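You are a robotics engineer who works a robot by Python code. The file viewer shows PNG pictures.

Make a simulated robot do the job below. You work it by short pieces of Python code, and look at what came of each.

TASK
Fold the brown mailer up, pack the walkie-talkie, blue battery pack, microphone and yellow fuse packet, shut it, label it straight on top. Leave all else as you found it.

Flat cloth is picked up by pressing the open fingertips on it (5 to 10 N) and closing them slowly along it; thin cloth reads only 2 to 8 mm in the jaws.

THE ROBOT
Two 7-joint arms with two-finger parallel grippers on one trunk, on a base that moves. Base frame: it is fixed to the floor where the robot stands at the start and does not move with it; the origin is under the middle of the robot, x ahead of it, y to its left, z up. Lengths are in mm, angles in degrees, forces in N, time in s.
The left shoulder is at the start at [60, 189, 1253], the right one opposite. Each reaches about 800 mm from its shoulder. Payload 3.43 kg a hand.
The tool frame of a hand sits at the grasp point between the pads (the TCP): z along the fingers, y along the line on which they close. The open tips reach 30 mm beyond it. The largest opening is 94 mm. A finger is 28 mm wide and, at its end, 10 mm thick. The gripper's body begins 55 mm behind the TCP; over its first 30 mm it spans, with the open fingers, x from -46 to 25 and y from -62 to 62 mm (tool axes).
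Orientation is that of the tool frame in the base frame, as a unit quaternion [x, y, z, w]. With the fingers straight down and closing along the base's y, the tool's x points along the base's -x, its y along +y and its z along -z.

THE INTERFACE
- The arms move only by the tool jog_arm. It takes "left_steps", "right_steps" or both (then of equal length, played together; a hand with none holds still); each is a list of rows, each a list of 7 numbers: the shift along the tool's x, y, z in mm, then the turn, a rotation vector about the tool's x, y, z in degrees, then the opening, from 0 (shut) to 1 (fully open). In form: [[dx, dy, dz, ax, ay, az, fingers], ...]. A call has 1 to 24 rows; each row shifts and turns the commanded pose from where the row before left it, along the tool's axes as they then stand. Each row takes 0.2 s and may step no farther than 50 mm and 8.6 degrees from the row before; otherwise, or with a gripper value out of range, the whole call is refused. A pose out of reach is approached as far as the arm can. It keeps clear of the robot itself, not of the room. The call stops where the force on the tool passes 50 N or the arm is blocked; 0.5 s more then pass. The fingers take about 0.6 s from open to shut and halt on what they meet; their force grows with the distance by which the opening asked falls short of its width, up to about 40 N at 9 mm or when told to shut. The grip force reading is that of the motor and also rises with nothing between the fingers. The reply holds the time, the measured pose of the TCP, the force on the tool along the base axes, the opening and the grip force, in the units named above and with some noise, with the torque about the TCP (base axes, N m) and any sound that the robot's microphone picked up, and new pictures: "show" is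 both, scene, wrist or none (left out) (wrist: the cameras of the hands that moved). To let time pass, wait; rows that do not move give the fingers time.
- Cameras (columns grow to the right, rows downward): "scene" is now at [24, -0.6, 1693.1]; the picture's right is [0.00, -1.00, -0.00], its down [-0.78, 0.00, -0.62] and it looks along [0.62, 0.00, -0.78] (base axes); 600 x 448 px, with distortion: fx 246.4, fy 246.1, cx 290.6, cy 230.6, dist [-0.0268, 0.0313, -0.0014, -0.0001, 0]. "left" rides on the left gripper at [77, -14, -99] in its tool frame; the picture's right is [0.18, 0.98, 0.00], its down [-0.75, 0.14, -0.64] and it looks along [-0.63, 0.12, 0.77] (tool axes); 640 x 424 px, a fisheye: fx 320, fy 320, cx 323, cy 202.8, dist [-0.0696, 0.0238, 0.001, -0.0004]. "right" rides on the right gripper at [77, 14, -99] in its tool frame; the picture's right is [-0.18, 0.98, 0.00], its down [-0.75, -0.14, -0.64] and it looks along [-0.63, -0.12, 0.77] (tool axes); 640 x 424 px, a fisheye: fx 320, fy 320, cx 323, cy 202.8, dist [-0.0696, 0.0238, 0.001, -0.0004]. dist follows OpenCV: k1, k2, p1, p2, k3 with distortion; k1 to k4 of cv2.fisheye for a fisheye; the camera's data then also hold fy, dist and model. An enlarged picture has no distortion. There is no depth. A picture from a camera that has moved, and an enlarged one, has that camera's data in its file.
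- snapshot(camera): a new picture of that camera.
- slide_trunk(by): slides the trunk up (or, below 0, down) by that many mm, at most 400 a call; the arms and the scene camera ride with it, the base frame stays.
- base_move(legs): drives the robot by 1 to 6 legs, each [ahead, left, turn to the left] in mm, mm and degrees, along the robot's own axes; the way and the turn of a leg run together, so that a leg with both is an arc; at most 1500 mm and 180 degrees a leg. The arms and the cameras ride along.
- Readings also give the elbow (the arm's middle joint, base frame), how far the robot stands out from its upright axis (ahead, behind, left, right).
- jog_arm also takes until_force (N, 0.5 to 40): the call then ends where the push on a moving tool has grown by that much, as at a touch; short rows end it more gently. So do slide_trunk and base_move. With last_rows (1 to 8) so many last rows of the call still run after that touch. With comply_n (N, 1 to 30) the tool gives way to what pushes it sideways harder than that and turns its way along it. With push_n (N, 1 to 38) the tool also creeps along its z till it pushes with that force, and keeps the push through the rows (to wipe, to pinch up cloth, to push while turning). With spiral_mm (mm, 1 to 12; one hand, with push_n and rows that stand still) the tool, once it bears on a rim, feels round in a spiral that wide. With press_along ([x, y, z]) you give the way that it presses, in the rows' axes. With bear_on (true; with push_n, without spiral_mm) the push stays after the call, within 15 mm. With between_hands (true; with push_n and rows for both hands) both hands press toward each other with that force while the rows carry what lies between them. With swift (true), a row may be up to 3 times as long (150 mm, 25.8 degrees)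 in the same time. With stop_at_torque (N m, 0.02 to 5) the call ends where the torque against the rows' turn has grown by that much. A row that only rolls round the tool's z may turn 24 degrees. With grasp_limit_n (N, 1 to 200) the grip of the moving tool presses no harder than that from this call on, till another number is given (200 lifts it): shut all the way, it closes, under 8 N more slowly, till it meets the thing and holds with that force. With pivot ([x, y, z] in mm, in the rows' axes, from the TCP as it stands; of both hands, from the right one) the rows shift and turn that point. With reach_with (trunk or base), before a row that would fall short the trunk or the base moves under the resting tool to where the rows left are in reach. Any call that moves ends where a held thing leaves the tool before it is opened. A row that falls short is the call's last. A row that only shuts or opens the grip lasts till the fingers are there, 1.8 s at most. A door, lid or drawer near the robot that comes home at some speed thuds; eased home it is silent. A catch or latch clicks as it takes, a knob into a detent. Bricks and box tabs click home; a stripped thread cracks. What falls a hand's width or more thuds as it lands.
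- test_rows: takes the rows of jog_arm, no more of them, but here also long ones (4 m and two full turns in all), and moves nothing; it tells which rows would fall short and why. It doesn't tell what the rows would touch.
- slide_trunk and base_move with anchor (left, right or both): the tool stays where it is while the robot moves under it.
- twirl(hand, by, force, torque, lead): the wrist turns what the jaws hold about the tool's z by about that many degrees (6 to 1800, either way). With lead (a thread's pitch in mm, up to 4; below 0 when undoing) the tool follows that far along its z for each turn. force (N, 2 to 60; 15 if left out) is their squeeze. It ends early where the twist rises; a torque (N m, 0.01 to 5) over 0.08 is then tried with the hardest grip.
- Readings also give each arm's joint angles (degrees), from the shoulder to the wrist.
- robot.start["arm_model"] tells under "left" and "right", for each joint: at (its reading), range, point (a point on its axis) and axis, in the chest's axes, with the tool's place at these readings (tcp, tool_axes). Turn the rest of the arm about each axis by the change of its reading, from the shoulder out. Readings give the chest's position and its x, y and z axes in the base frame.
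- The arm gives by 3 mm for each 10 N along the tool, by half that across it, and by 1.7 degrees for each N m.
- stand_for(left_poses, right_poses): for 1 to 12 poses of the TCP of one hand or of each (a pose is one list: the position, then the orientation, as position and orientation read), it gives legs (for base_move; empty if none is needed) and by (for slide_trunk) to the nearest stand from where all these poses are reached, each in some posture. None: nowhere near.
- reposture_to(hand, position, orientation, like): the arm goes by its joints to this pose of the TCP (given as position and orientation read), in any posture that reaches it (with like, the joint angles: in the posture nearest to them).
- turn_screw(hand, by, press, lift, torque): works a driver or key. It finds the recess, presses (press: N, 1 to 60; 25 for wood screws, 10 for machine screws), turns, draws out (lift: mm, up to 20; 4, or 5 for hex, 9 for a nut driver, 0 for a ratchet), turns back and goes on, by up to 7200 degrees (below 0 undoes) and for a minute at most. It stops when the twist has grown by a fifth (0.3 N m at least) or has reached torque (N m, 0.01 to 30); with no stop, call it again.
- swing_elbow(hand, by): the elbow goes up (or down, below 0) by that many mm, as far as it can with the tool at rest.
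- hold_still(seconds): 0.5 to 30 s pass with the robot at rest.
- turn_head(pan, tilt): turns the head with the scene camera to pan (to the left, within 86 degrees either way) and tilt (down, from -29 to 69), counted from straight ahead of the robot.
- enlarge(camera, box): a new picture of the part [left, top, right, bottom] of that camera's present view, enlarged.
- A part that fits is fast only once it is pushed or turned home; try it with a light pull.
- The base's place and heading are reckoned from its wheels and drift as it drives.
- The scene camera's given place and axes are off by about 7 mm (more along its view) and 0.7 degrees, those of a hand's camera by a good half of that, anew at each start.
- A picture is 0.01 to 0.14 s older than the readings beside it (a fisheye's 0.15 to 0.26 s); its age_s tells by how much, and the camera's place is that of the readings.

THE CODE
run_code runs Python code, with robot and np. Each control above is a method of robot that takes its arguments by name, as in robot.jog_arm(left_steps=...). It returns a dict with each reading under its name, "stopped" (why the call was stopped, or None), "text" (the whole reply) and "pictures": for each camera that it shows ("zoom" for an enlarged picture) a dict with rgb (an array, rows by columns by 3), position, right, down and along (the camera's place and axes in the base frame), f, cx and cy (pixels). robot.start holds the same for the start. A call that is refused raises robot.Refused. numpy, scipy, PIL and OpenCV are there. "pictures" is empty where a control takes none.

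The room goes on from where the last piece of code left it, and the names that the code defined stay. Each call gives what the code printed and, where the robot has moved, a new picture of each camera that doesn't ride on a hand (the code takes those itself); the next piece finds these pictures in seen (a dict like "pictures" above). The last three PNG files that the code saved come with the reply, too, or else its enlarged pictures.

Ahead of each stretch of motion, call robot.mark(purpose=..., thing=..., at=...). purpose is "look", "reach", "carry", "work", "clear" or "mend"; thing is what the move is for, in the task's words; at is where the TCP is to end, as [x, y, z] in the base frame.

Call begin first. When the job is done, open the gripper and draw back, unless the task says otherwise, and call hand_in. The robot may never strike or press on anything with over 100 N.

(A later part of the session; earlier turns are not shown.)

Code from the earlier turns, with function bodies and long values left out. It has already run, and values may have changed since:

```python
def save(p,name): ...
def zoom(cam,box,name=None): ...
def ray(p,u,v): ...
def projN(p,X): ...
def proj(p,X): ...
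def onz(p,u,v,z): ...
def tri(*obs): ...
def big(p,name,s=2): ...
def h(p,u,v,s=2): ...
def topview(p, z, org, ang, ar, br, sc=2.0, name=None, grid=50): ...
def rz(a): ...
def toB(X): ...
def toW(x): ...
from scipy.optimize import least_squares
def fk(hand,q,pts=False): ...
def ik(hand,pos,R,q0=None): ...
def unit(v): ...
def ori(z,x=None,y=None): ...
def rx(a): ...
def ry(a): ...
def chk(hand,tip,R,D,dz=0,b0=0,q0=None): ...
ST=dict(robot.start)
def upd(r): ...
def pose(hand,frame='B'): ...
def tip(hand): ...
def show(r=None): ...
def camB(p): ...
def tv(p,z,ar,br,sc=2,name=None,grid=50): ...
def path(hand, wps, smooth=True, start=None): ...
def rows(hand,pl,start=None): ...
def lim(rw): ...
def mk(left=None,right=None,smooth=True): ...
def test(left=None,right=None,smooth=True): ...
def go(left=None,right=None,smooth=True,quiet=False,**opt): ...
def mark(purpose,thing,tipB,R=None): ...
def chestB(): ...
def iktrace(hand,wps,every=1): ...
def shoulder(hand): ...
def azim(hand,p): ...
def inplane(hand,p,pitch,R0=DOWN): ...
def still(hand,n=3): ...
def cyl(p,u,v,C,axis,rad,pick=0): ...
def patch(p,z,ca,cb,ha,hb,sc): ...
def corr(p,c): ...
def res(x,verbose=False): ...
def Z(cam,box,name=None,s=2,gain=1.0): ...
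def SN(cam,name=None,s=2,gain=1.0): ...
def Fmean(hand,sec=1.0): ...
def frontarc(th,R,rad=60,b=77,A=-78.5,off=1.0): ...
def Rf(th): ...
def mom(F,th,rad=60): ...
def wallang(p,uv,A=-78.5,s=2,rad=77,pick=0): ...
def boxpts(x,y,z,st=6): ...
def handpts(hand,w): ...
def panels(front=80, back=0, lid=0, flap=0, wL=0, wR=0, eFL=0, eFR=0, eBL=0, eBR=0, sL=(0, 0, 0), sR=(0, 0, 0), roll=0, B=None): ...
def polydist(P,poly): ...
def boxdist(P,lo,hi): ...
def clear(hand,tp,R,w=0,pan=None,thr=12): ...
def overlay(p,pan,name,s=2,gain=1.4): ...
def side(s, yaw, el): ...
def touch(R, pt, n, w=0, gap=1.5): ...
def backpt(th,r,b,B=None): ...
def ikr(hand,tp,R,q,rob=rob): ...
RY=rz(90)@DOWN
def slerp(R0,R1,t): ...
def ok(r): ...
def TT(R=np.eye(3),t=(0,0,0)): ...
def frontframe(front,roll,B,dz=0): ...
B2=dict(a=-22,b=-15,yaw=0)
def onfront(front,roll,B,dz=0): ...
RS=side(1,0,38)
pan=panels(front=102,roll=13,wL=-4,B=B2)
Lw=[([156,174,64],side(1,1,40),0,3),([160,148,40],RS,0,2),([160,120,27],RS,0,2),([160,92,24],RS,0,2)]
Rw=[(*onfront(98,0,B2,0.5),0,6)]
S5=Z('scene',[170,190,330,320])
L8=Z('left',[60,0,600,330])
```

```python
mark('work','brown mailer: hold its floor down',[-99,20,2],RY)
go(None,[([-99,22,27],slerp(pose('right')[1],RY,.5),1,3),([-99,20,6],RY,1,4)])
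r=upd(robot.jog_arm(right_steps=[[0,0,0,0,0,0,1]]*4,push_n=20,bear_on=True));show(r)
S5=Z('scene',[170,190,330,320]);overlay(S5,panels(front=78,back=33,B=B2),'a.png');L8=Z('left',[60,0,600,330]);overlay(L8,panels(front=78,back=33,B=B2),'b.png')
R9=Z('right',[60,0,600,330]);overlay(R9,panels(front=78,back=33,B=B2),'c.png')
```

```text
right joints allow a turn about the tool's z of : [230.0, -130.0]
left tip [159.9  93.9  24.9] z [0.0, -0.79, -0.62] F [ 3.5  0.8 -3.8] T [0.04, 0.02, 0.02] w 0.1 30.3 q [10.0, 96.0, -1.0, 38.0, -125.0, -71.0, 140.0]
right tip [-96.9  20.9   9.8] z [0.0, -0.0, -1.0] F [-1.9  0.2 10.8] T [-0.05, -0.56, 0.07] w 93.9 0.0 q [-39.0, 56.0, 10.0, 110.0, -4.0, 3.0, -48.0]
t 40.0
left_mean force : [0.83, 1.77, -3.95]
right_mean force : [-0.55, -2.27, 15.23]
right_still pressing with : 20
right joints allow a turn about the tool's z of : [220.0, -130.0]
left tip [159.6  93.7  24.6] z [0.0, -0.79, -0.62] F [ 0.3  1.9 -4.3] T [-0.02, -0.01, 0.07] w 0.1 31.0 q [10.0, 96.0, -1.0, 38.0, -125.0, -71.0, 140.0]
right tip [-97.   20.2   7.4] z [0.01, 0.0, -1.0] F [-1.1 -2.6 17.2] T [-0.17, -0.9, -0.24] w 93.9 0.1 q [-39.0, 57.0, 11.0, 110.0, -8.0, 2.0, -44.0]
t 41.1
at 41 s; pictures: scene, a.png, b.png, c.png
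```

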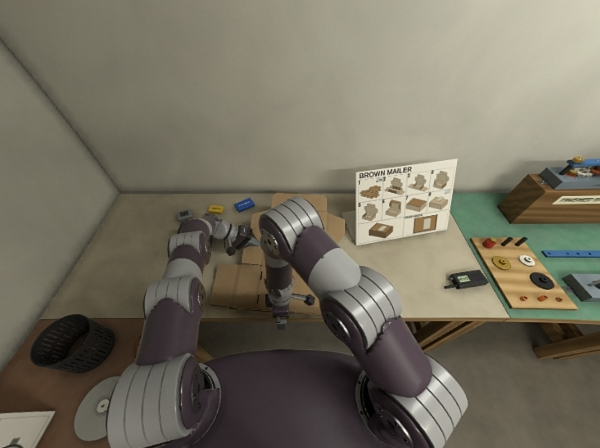

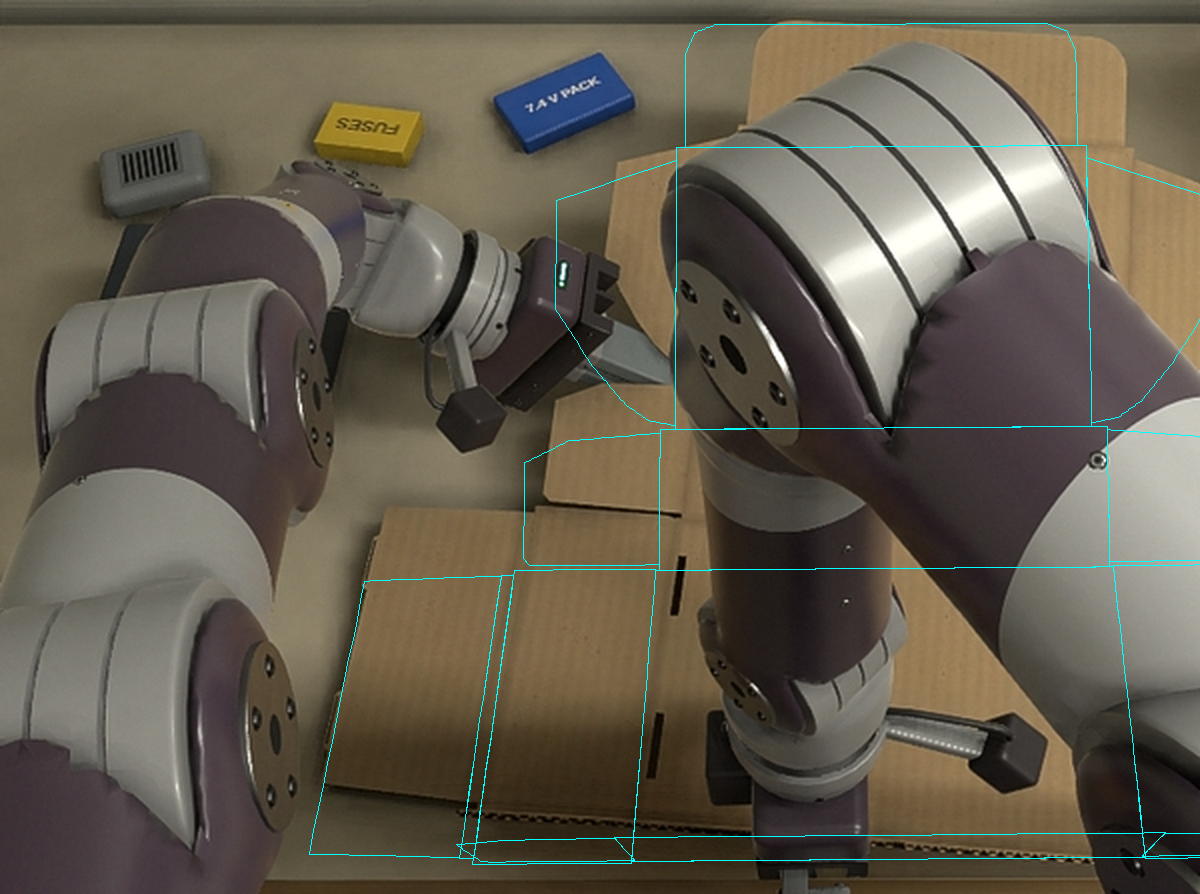

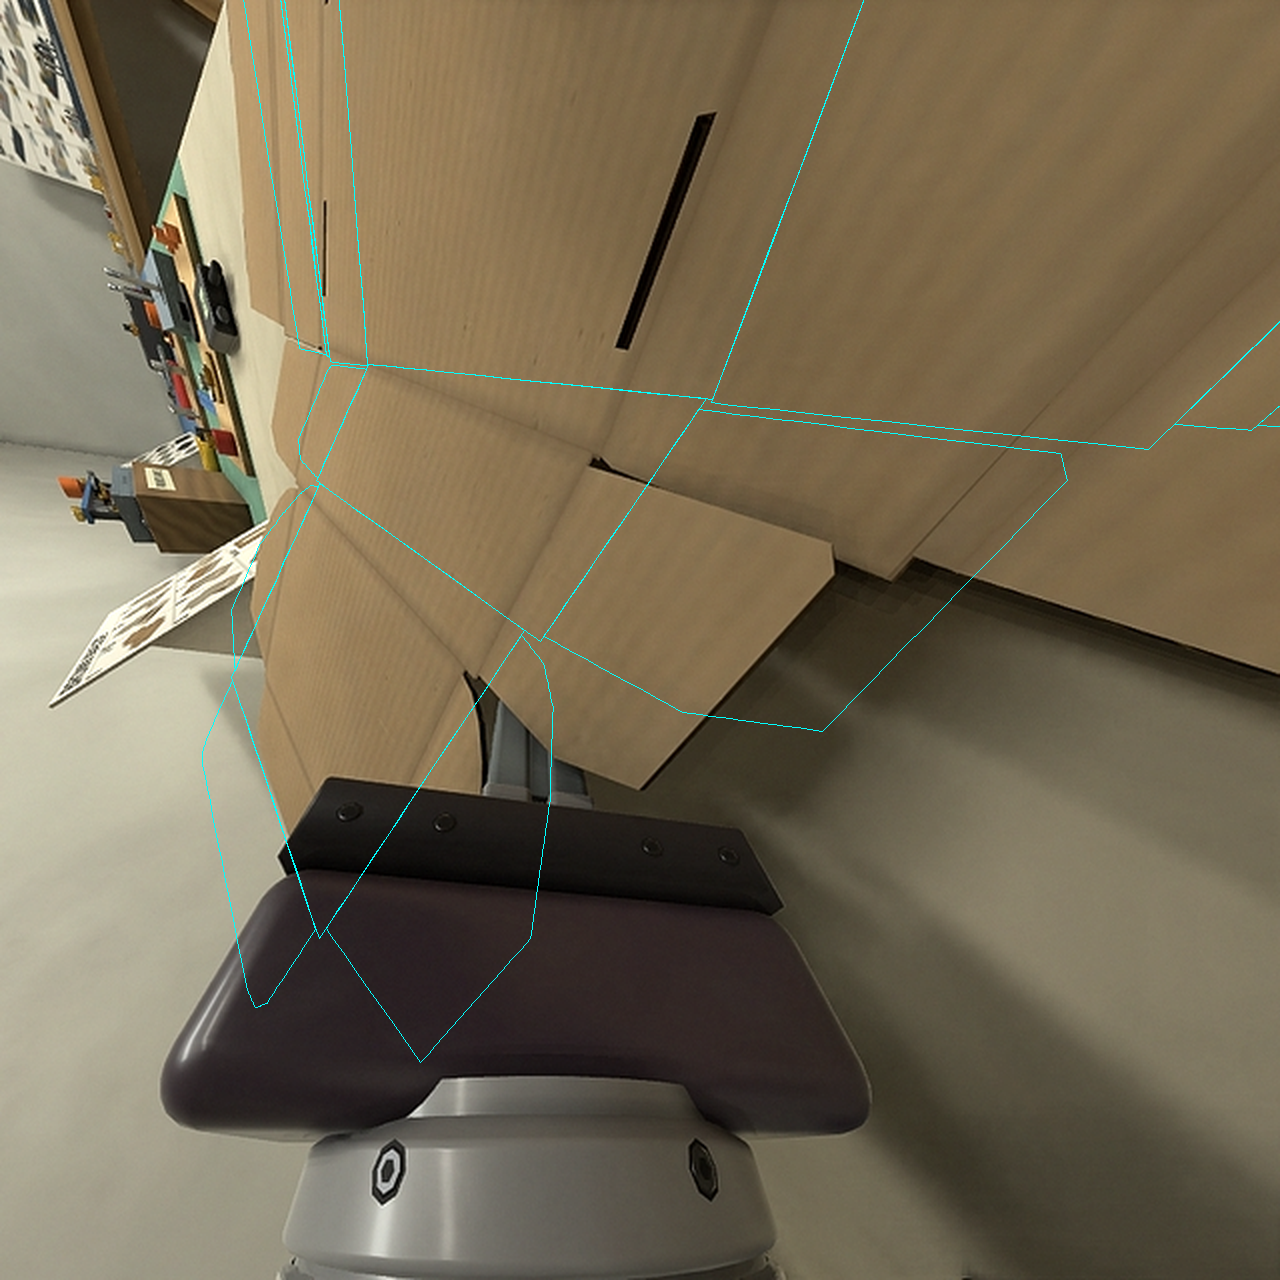

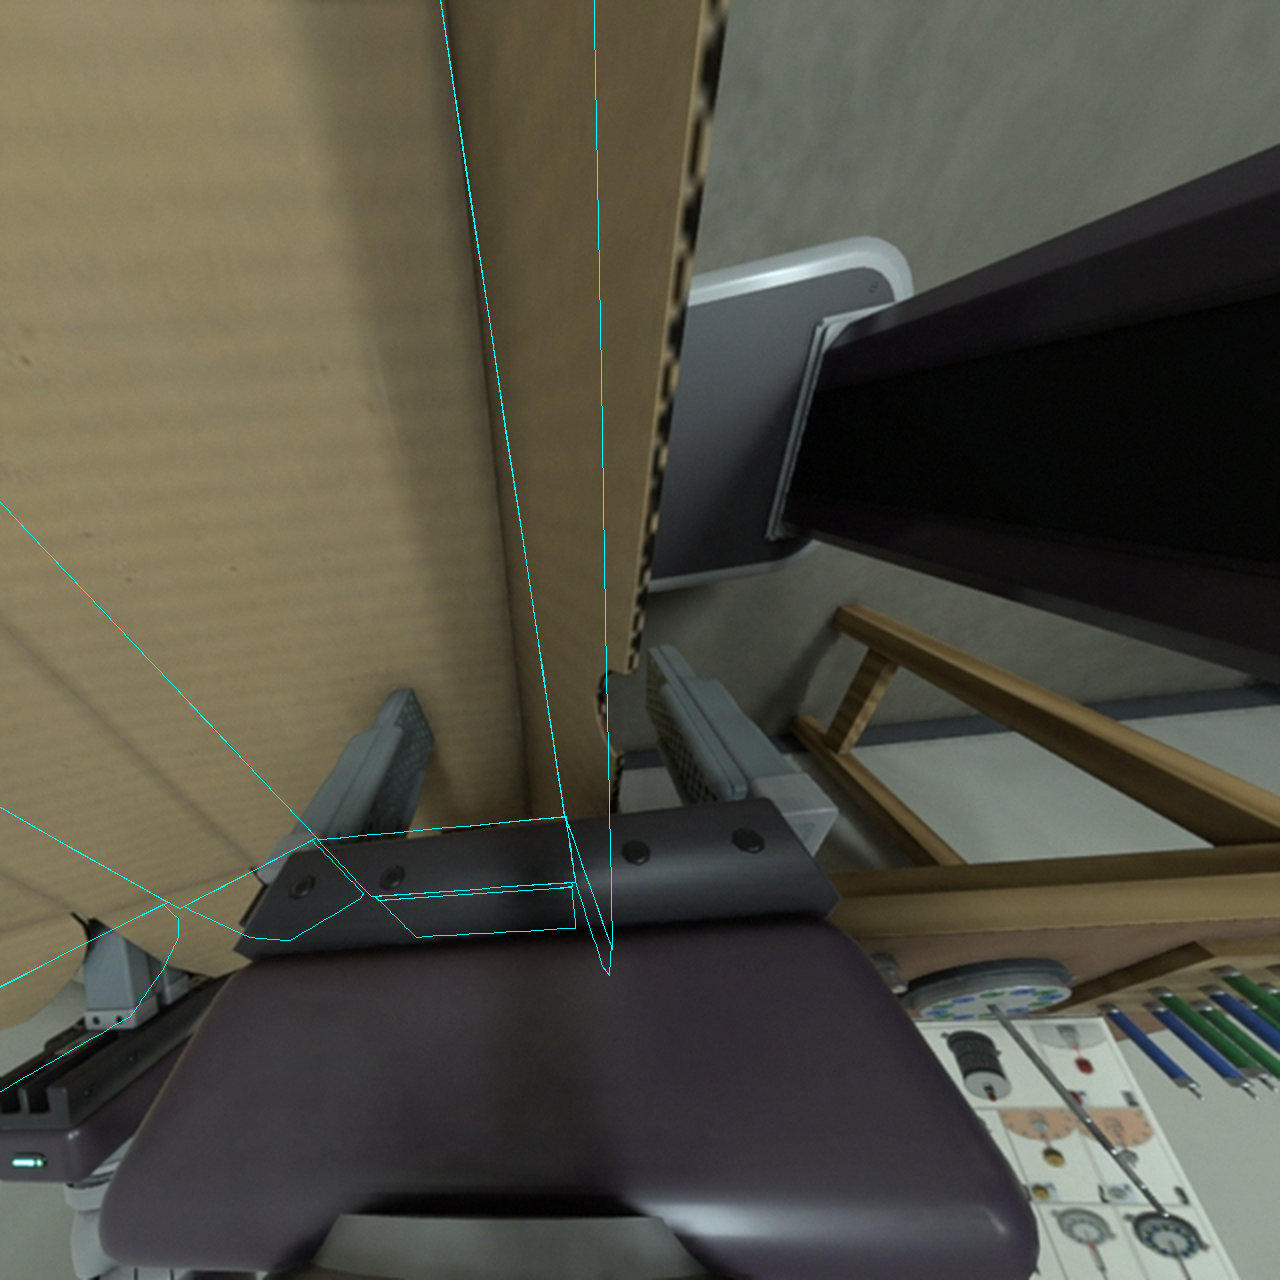

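```python
STATE=dict(a=-22,b=-15,yaw=0,pitch=0,roll=0,dz=0,front=78,back=0,lid=0,flap=0,wL=0,wR=0,eFL=0,eFR=0,eBL=0,eBR=0,oL=0,rL=0,iL=0,oR=0,rR=0,iR=0)
def frames(S):
    F={};T=TT
    M0=T(rz(S['yaw']),(S['a'],S['b'],0.5+S['dz']))@T(t=(-81.3,-127.5,0))@T(rx(S['roll']))@T(ry(-S['pitch']))@T(t=(81.3,127.5,0));F['base']=M0
    F['front']=M0@T(t=(-81.3,0,0))@T(ry(S['front']));F['back']=M0@T(t=(81.3,0,0))@T(ry(-S['back']))
    F['lid']=F['back']@T(t=(78,0,0))@T(ry(-S['lid']));F['flap']=F['lid']@T(t=(160,0,0))@T(ry(-S['flap']))
    for s,n in((1,'L'),(-1,'R')):
        F['eF'+n]=F['front']@T(t=(0,s*125.5,0))@T(rx(s*S['eF'+n]));F['eB'+n]=F['back']@T(t=(0,s*125.5,0))@T(rx(s*S['eB'+n]))
        F['w'+n]=F['lid']@T(t=(0,s*117,0))@T(rx(s*S['w'+n]));F['out'+n]=M0@T(t=(0,s*127.5,0))@T(rx(s*S['o'+n]))
        F['rim'+n]=F['out'+n]@T(t=(0,s*78.5,0))@T(rx(s*S['r'+n]));F['in'+n]=F['rim'+n]@T(t=(0,s*7,0))@T(rx(s*S['i'+n]))
    return F
EAR=[(3,0),(3,72),(7,75.5),(60,75.5),(72,51),(76,0)];WING=[(2,0),(5,15),(14,28),(35,46),(68,68),(130,68),(153,0)]
POLY={'base':[(-81.3,-127.5),(81.3,-127.5),(81.3,127.5),(-81.3,127.5)],'front':[(0,-125.5),(0,125.5),(-77.3,125.5),(-77.3,-125.5)],'back':[(0,-125.5),(0,125.5),(78,125.5),(78,-125.5)],'lid':[(0,-117),(0,117),(160,117),(160,-117)],'flap':[(0,-112),(0,112),(55,112),(67,107),(71.5,95),(71.5,-95),(67,-107),(55,-112)]}
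for s,n in((1,'L'),(-1,'R')):
    POLY['eF'+n]=[(-u,s*v) for u,v in EAR];POLY['eB'+n]=[(u,s*v) for u,v in EAR];POLY['w'+n]=[(u,s*v) for u,v in WING]
    POLY['out'+n]=[(-82,0),(82,0),(82,s*78.5),(-82,s*78.5)];POLY['rim'+n]=[(-79,0),(79,0),(79,s*7),(-79,s*7)];POLY['in'+n]=[(-78.5,0),(78.5,0),(76,s*75),(-76,s*75)]
def PT(S,panel,u,v,w=0): return (frames(S)[panel]@np.array([u,v,w,1.]))[:3]
def PAN(S=None,**kw):
    S=dict(S or STATE,**kw);F=frames(S)
    return {n:(np.c_[np.array(p,float),np.zeros(len(p)),np.ones(len(p))]@F[n].T)[:,:3] for n,p in POLY.items()}
def fit(ob,keys,store=True,S0=None):
    S0=dict(S0 or STATE);rays=[ray(o[0],(o[1][0]+0.5)/2-0.5,(o[1][1]+0.5)/2-0.5) for o in ob]
    def f(x):
        S=dict(S0,**dict(zip(keys,x)));F=frames(S);out=[]
        for o,(c,d) in zip(ob,rays):
            X=(F[o[2]]@np.array([o[3],o[4],o[5] if len(o)>5 else 1.4,1.]))[:3];out+=list(np.cross(X-c,d))
        return np.r_[out,0.02*(x-np.array([S0[k] for k in keys]))]
    s=least_squares(f,np.array([S0[k] for k in keys],float))
    print({k:round(float(v),1) for k,v in zip(keys,s.x)},'res',np.linalg.norm(s.fun[:3*len(ob)].reshape(-1,3),axis=1))
    if store: STATE.update({k:float(v) for k,v in zip(keys,s.x)})
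ob=[(L8,(597,459),'base',81.3,126),(L8,(622,349),'base',60,121.25),(L8,(707,114),'base',26.6,121.25),(L8,(324,295),'base',60,-121.25),(L8,(325,201),'base',26.6,-121.25),(L8,(467,672),'lid',1,117),(L8,(638,789),'eBL',60,75.5),
(S5,(683,557),'base',60,121.25),(S5,(676,614),'base',26.6,121.25),(S5,(660,714),'base',-26.6,121.25),(S5,(652,778),'base',-60,121.25),(S5,(738,128),'lid',160,117),(S5,(1133,148),'lid',160,-117),(S5,(618,163),'wL',130,68),(R9,(637,672),'front',-77.3,-10.5,0)]
STATE['back']=25
fit(ob,['a','b','yaw','pitch','roll','back','lid','wL','eBL','front'])
overlay(L8,PAN(),'b.png');overlay(S5,PAN(),'a.png')
```

```text
{'a': -12.5, 'b': -21.0, 'yaw': -4.7, 'pitch': 7.5, 'roll': 0.2, 'back': 13.4, 'lid': -1.2, 'wL': 4.4, 'eBL': 8.1, 'front': 73.5} res [0.1 0.7 0.5 0.7 1.1 0.1 0.9 0.3 0.9 0.7 0.3 0.8 1.1 0.1 0.7]
at 41 s; pictures: b.png, a.png
```

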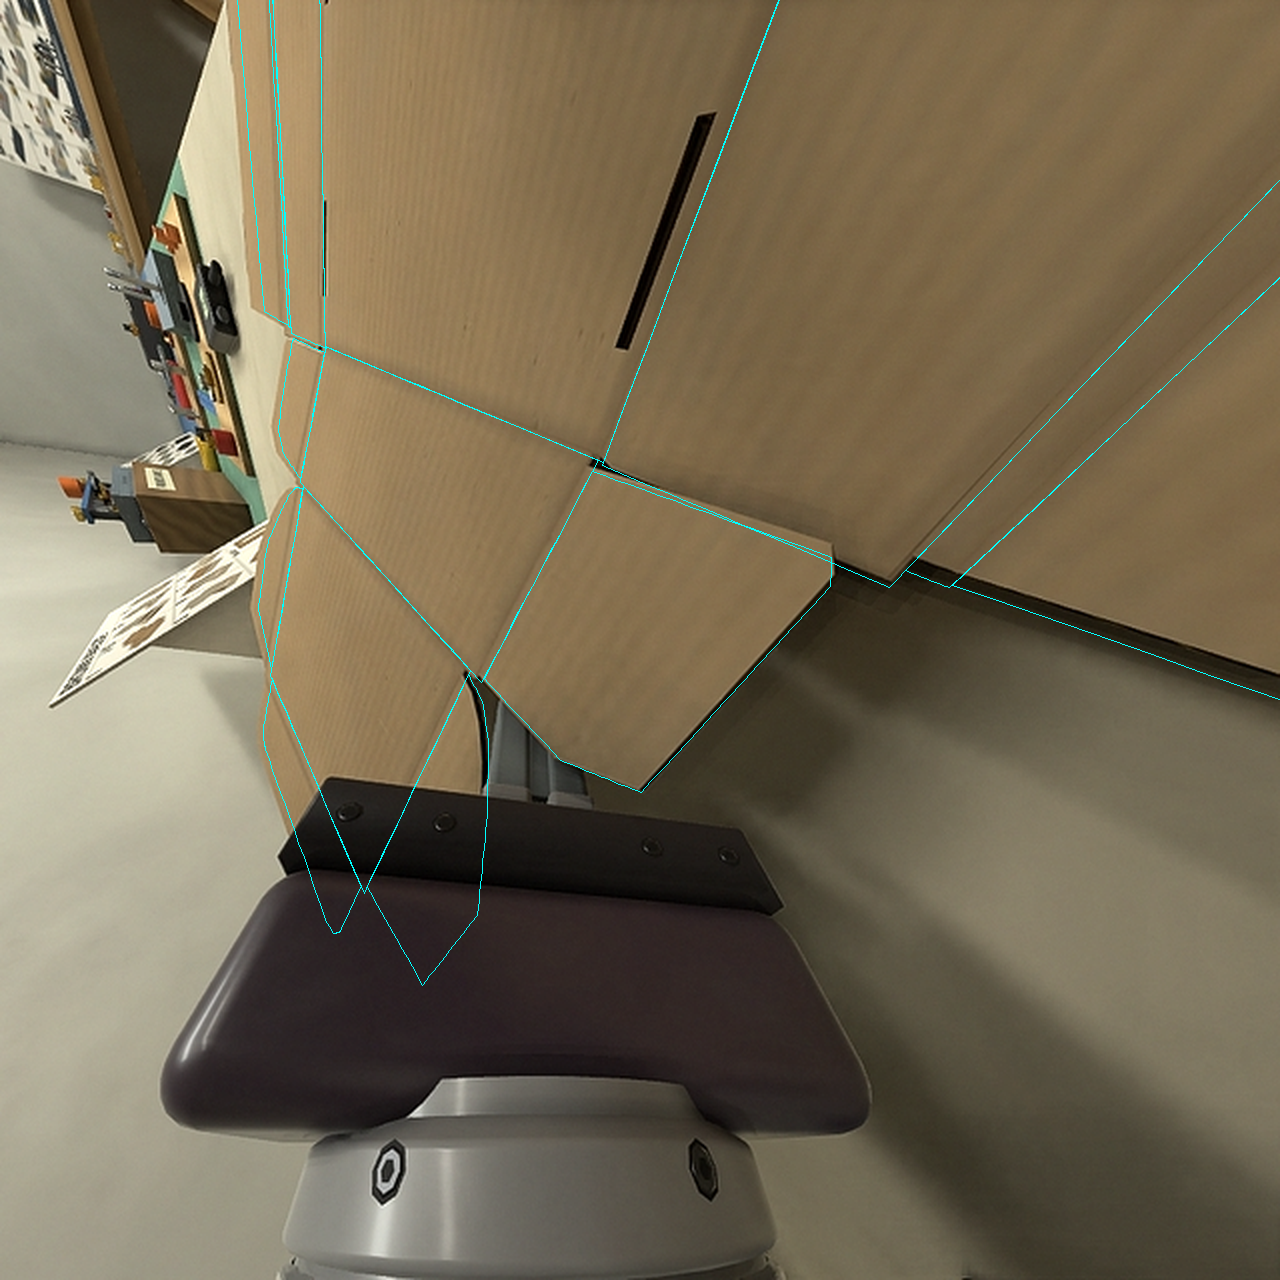

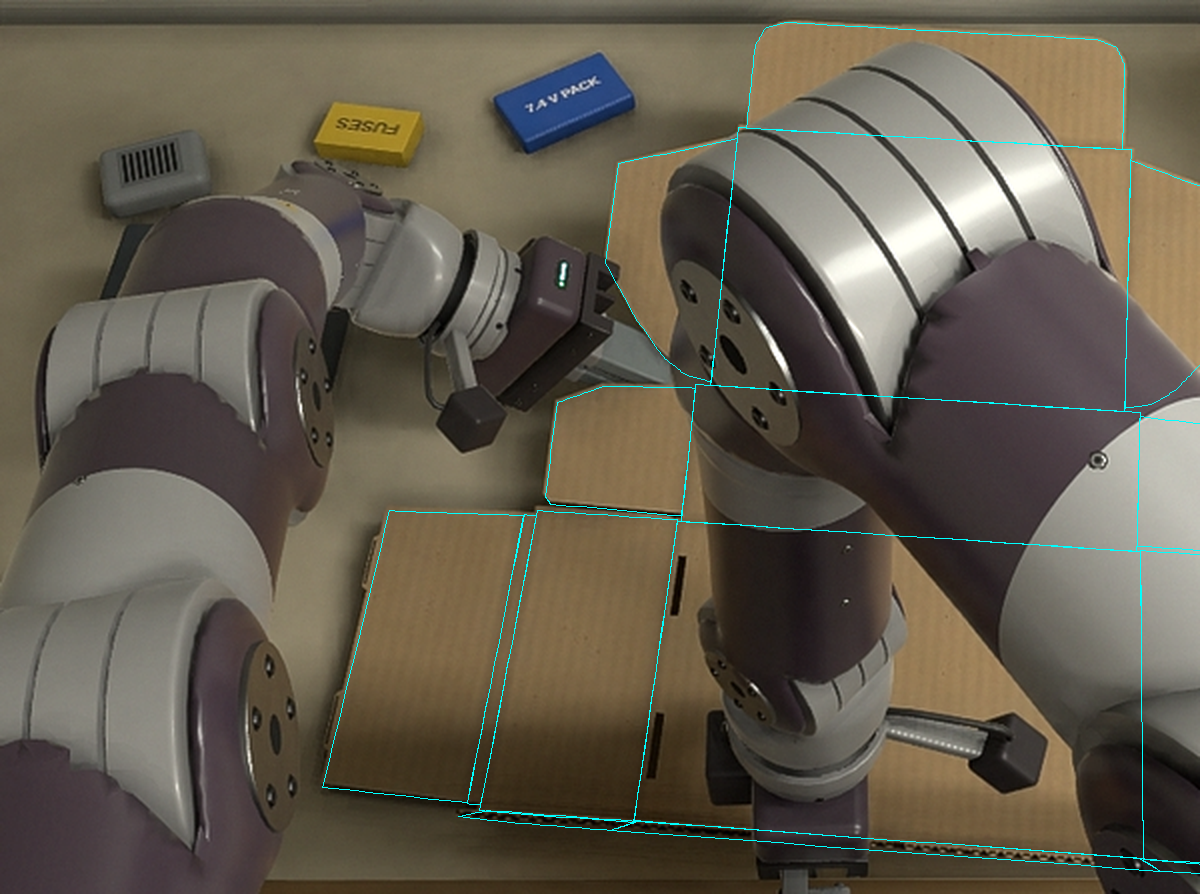

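```python
r=upd(robot.jog_arm(right_steps=[[0,0,0,0,0,0,1]]*6,push_n=32,bear_on=True));show(r)
S5=Z('scene',[170,190,330,320]);overlay(S5,PAN(pitch=0,back=35),'a.png');L8=Z('left',[60,0,600,330]);overlay(L8,PAN(pitch=0,back=35),'b.png')
```

```text
left_mean force : [-1.46, 2.34, -5.86]
right_mean force : [3.56, -6.26, 25.11]
right_still pressing with : 32
right joints allow a turn about the tool's z of : [230.0, -130.0]
left tip [158.8  92.5  23.7] z [0.0, -0.79, -0.62] F [-2.3  2.7 -7.1] T [-0.04, -0.01, 0.02] w 0.1 30.8 q [10.0, 96.0, -1.0, 37.0, -125.0, -71.0, 140.0]
right tip [-96.7  21.7  -0.6] z [0.02, 0.01, -1.0] F [ 3.6 -9.8 28.8] T [-0.53, -1.61, -0.34] w 94.0 0.0 q [-38.0, 58.0, 11.0, 109.0, -8.0, 1.0, -44.0]
t 42.6
at 43 s; pictures: scene, a.png, b.png
```

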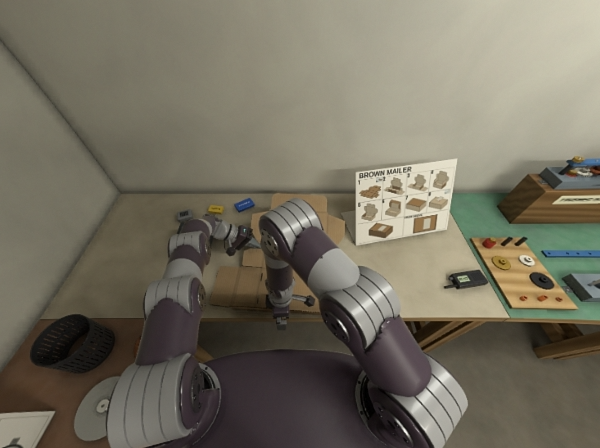

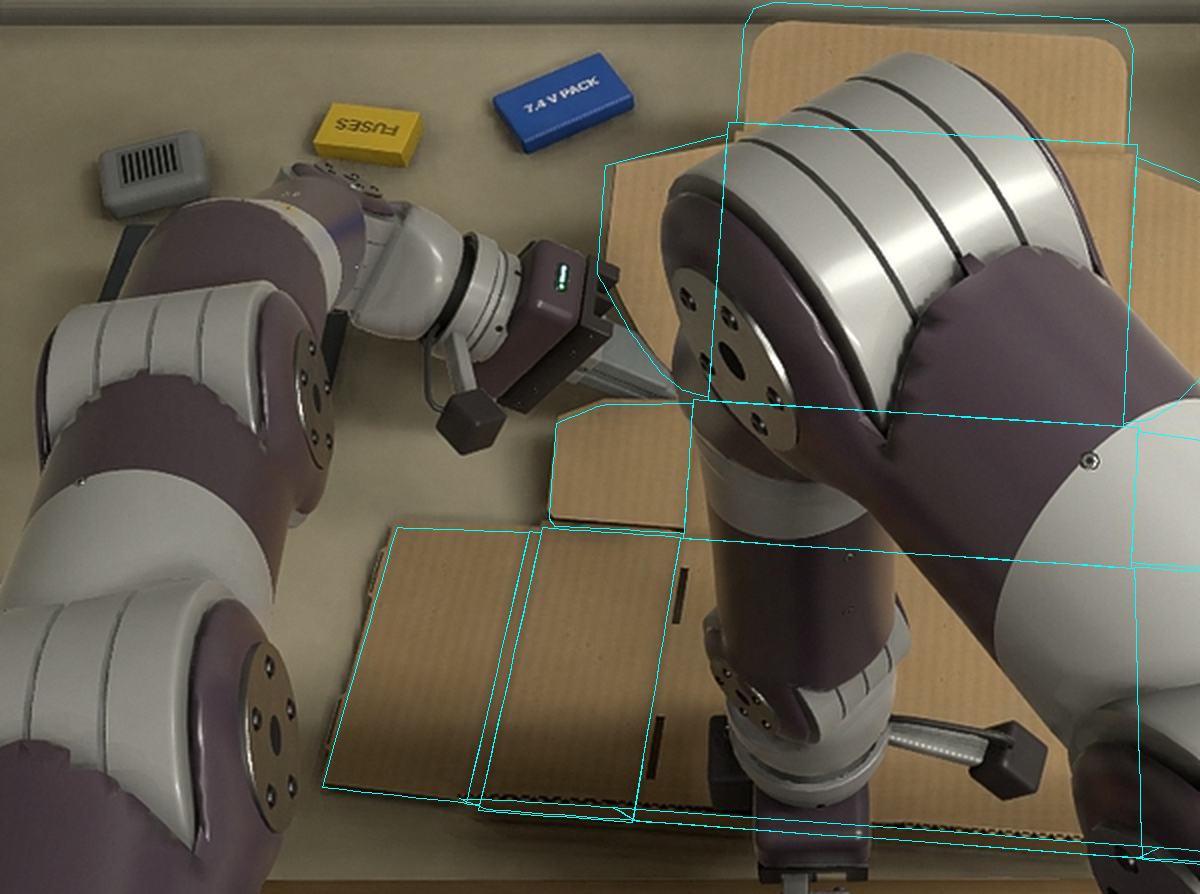

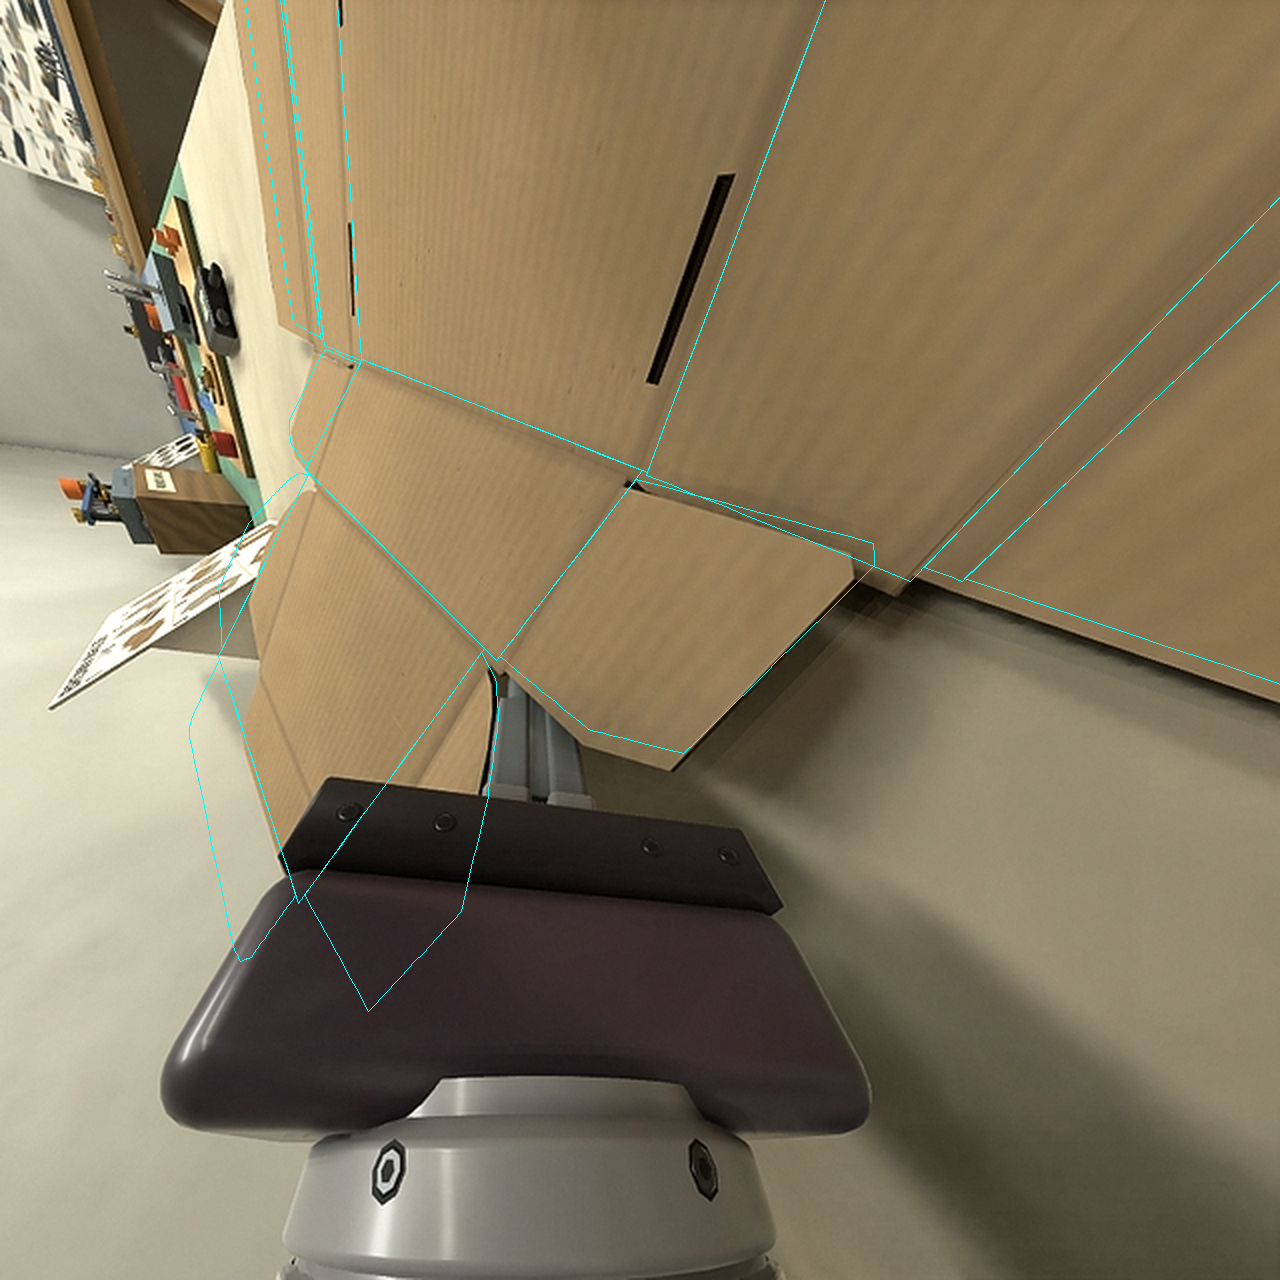

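```python
ob=[(L8,(630,483),'base',81.3,126),(L8,(654,383),'base',60,121.25),(L8,(726,175),'base',26.6,121.25),(L8,(353,316),'base',60,-121.25),(L8,(351,224),'base',26.6,-121.25),(L8,(489,670),'lid',1,117),(L8,(671,769),'eBL',60,75.5),
(S5,(684,568),'base',60,121.25),(S5,(677,623),'base',26.6,121.25),(S5,(660,717),'base',-26.6,121.25),(S5,(652,778),'base',-60,121.25),(S5,(736,132),'lid',160,117),(S5,(1135,152),'lid',160,-117),(S5,(614,168),'wL',130,68),(S5,(636,801),'front',-77.3,125.5,0)]
fit(ob,['a','b','yaw','pitch','roll','back','lid','wL','eBL','front'])
def inB(S,X): M=np.linalg.inv(frames(dict(S,pitch=0,roll=0))['base']);return (M@np.r_[X,1])[:3]
print('tip in blank',inB(STATE,tip('left')))
def Bof(S=None): S=S or STATE;return dict(a=S['a'],b=S['b'],yaw=S['yaw'])
def backwp(th,r,b,yw,el):
    R=rz(STATE['yaw'])@side(1,yw,el);pt,n=backpt(th,r,b,Bof());return touch(R,pt,n),R
c,C=chestB();q=np.array(ST['left_joint angles'])
tab=[(32,82,127,3,37),(45,82,126,-3,35),(60,82,122,-10,34),(75,76,114,-16,36),(90,66,108,-18,39),(110,60,106,-20,42),(135,58,106,-22,46),(160,57,106,-25,52)]
for t in tab:
    tp,R=backwp(*t);q,e=ik('left',C.T@(tp-30*R[:,2]-c),C.T@R,q)
    print(t[0],tp,q,round(e,1),clear('left',tp,R,0,PAN(pitch=0,back=t[0],lid=min(0,100-t[0]),wL=0,eBL=0),thr=4))
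```

```text
{'a': -9.9, 'b': -22.8, 'yaw': -4.3, 'pitch': 0.8, 'roll': 0.5, 'back': 25.9, 'lid': -1.8, 'wL': 7.7, 'eBL': 7.9, 'front': 75.5} res [2.1 1.3 1.5 1.7 0.5 2.8 0.9 2.3 1.7 3.2 2.3 1.1 2.9 0.6 8. ]
tip in blank [159.7 127.5  23.2]
32 [157.3  92.1  32.1] [  10.2   97.8   -2.3   35.3 -125.6  -74.2  140.4] 0.0 {'tip/back': -1, 'tip/lid': 4, 'tip/eBL': -1, 'tip/wL': -1, 'finger/eBL': -1, 'finger/wL': -1}
45 [149.5  91.6  47.3] [  10.2  104.6   -7.7   26.5 -128.3  -83.7  143.2] 0.0 {'tip/back': -1, 'tip/lid': 3, 'tip/eBL': 1, 'tip/wL': -1, 'finger/eBL': 2, 'finger/wL': -1, 'body/wL': 0}
60 [135.8  88.7  63. ] [   9.5  109.7  -12.3   19.6 -130.7  -92.4  144.6] 1.6 {'tip/back': 1, 'tip/lid': 1, 'tip/eBL': 3, 'tip/wL': -1, 'finger/wL': -1, 'body/wL': -1}
75 [115.6  82.1  69.5] [   7.8   97.9   -6.8   34.2 -134.5  -88.4  136. ] 0.0 {'tip/back': -1, 'tip/lid': -1, 'tip/eBL': 4, 'tip/wL': 0, 'finger/wL': -1, 'body/wL': -1}
90 [95.1 77.7 66.5] [   6.6   87.4   -1.1   48.  -136.4  -80.3  129.5] 0.0 {'tip/back': -1, 'tip/lid': 1, 'tip/wL': 2, 'finger/lid': 4, 'finger/wL': 3, 'body/wL': -1}
110 [71.5 77.4 61.6] [   5.8   80.     3.2   57.8 -138.   -73.4  124.6] 0.0 {'tip/back': -1, 'tip/eBL': 3}
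135 [47.1 79.2 50.5] [   4.8   74.3    7.1   66.  -139.4  -65.8  120.5] 0.0 {'tip/back': -1, 'tip/eBL': 3, 'cam/wL': 2}
160 [28.8 80.6 28.8] [   2.7   71.1   10.1   71.  -141.6  -57.   118.1] 0.0 {'tip/back': -1, 'tip/eBL': 3, 'cam/wL': -1}
at 43 s; pictures: none, as the robot has not moved
```

```python
STATE.update(a=-8.5,b=-23,yaw=-4.3)
tab=[(34,82,127,4,37),(46,82,126,2,35),(60,81,121,-3,35),(75,75,113,-11,37),(92,66,108,-17,39)]
Lw=[(*backwp(*t),0,3) for t in tab]+[(None,None,None,3)]
r=test(Lw)
if ok(r):
    mark('work','brown mailer: back wall up',*backwp(*tab[-1]))
    go(Lw)
    S5=Z('scene',[170,190,330,320]);overlay(S5,PAN(pitch=0,roll=0,back=92,lid=0),'a.png');L8=Z('left',[60,0,600,330]);overlay(L8,PAN(pitch=0,roll=0,back=92,lid=0),'b.png')
    R9=Z('right',[0,0,400,424]);overlay(R9,PAN(pitch=0,roll=0,back=92,lid=0),'c.png')
```

```text
{'left_steps': (18, (np.float64(8.8), np.float64(2.7)))}
every row is in reach
left_mean force : [4.67, 12.26, -6.86]
right_mean force : [1.46, -10.59, 28.0]
right_still pressing with : 32
left joints allow a turn about the tool's z of : [310.0, -40.0]
left tip [98.5 81.3 67.3] z [-0.26, -0.73, -0.64] F [ 7.8  9.9 -6.9] T [-0.0, -0.49, 0.23] w 0.1 30.5 q [7.0, 83.0, 3.0, 49.0, -136.0, -78.0, 128.0]
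right tip [-100.7   19.     0. ] z [0.01, 0.01, -1.0] F [ -1.2 -10.9  29.9] T [-0.49, -1.44, -0.48] w 93.9 0.1 q [-38.0, 58.0, 11.0, 110.0, -8.0, 1.0, -45.0]
t 46.5
at 47 s; pictures: scene, a.png, b.png, c.png
```

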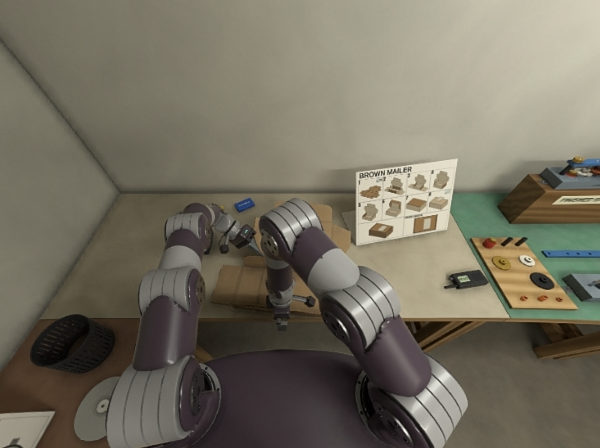

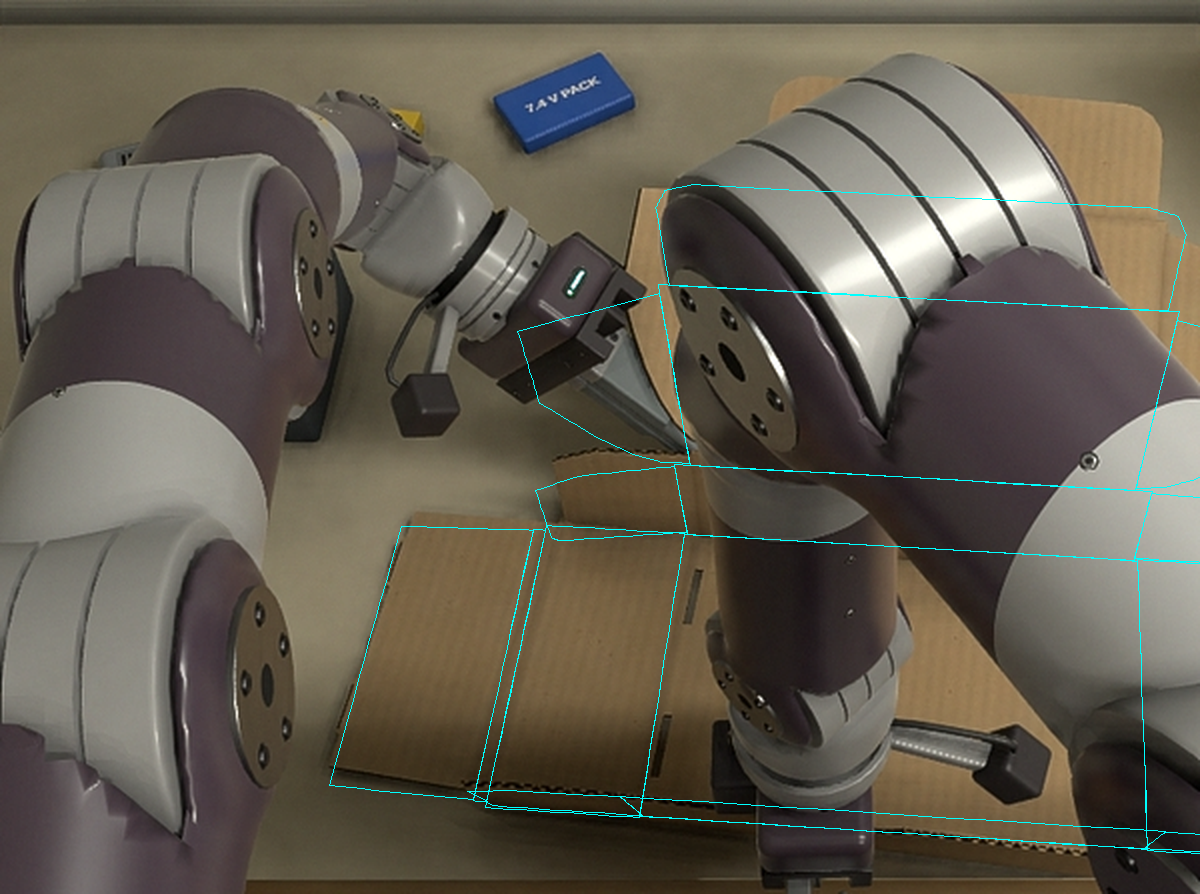

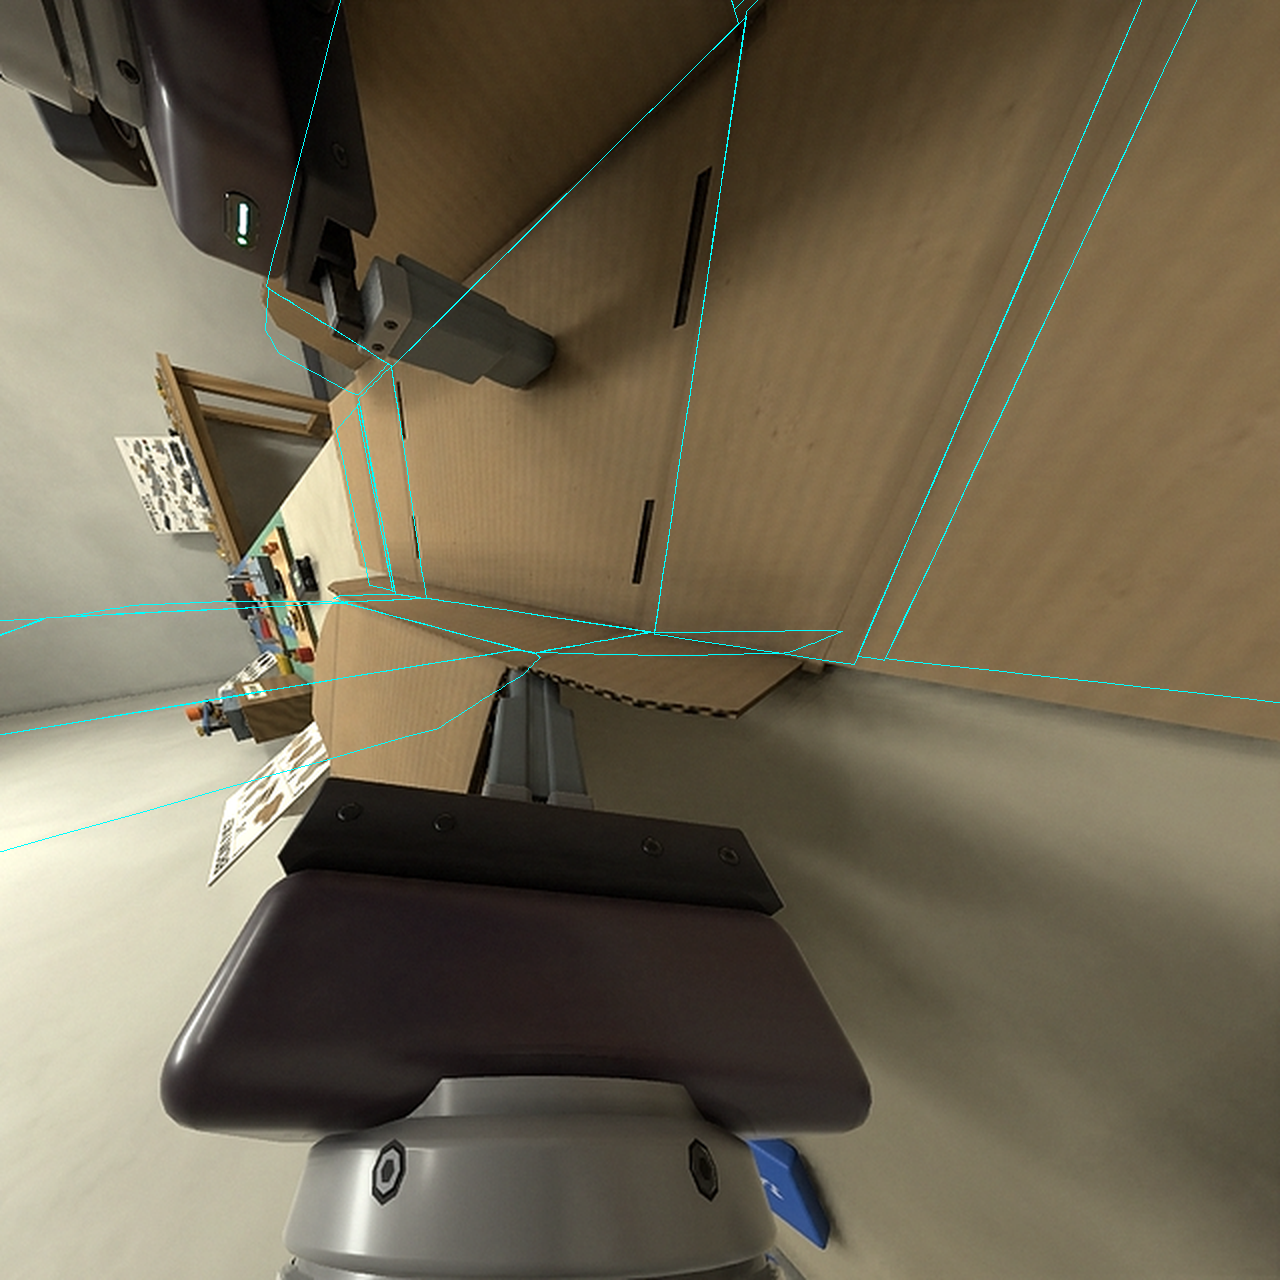

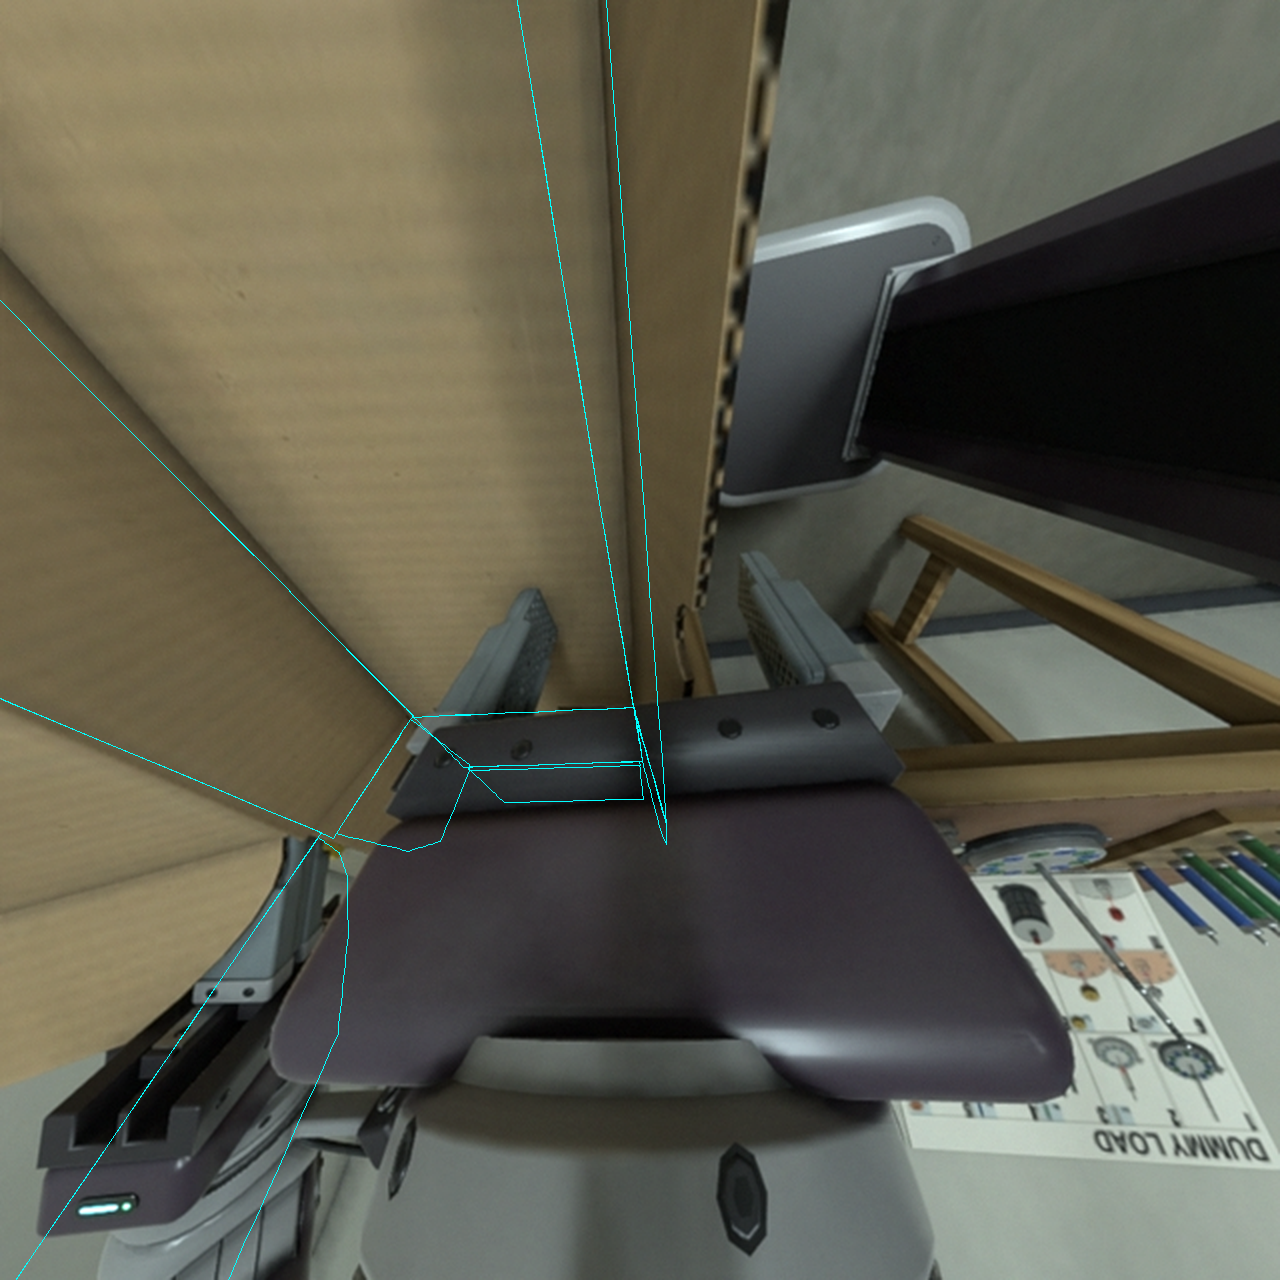

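```python
ob=[(L8,(636,583),'base',60,121.25),(L8,(649,500),'base',26.6,121.25),(L8,(679,326),'base',-26.6,121.25),(L8,(704,169),'base',-60,121.25),(L8,(398,382),'base',-60,-121.25),(L8,(405,440),'base',-26.6,-121.25),(L8,(416,556),'base',60,-121.25),(L8,(738,712),'eBL',60,75.5),
(S5,(699,570),'base',60,121.25),(S5,(688,623),'base',26.6,121.25),(S5,(668,716),'base',-26.6,121.25),(S5,(657,776),'base',-60,121.25),(S5,(1173,213),'lid',160,-117),(S5,(641,189),'wL',130,68),(S5,(627,268),'wL',68,68),(S5,(553,460),'eBL',60,75.5),(R9,(704,606),'front',-77.3,-10.5,0)]
STATE.update(back=88,lid=-30,wL=30)
fit(ob,['a','b','yaw','pitch','back','lid','wL','eBL','front'])
print(inB(STATE,tip('left')),clear('left',tip('left'),pose('left')[1],0,PAN(),thr=8))
overlay(S5,PAN(),'a.png');overlay(R9,PAN(),'b.png')
S6=Z('scene',[220,205,290,270],'c.png',gain=1.4)
```

```text
{'a': -15.5, 'b': -25.1, 'yaw': -7.5, 'pitch': -0.2, 'back': 76.2, 'lid': -64.3, 'wL': 33.5, 'eBL': 9.9, 'front': 72.1} res [0.6 0.2 2.  2.3 2.4 2.5 3.2 2.6 1.9 1.2 1.9 1.1 4.9 6.  5.8 1.8 0.5]
[ 99.2 120.3  66.8] {'tip/back': -1, 'tip/lid': -1, 'tip/eBL': -1, 'tip/wL': -1, 'finger/eBL': -1, 'finger/wL': 1, 'body/wL': 1}
at 47 s; pictures: a.png, b.png, c.png
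```

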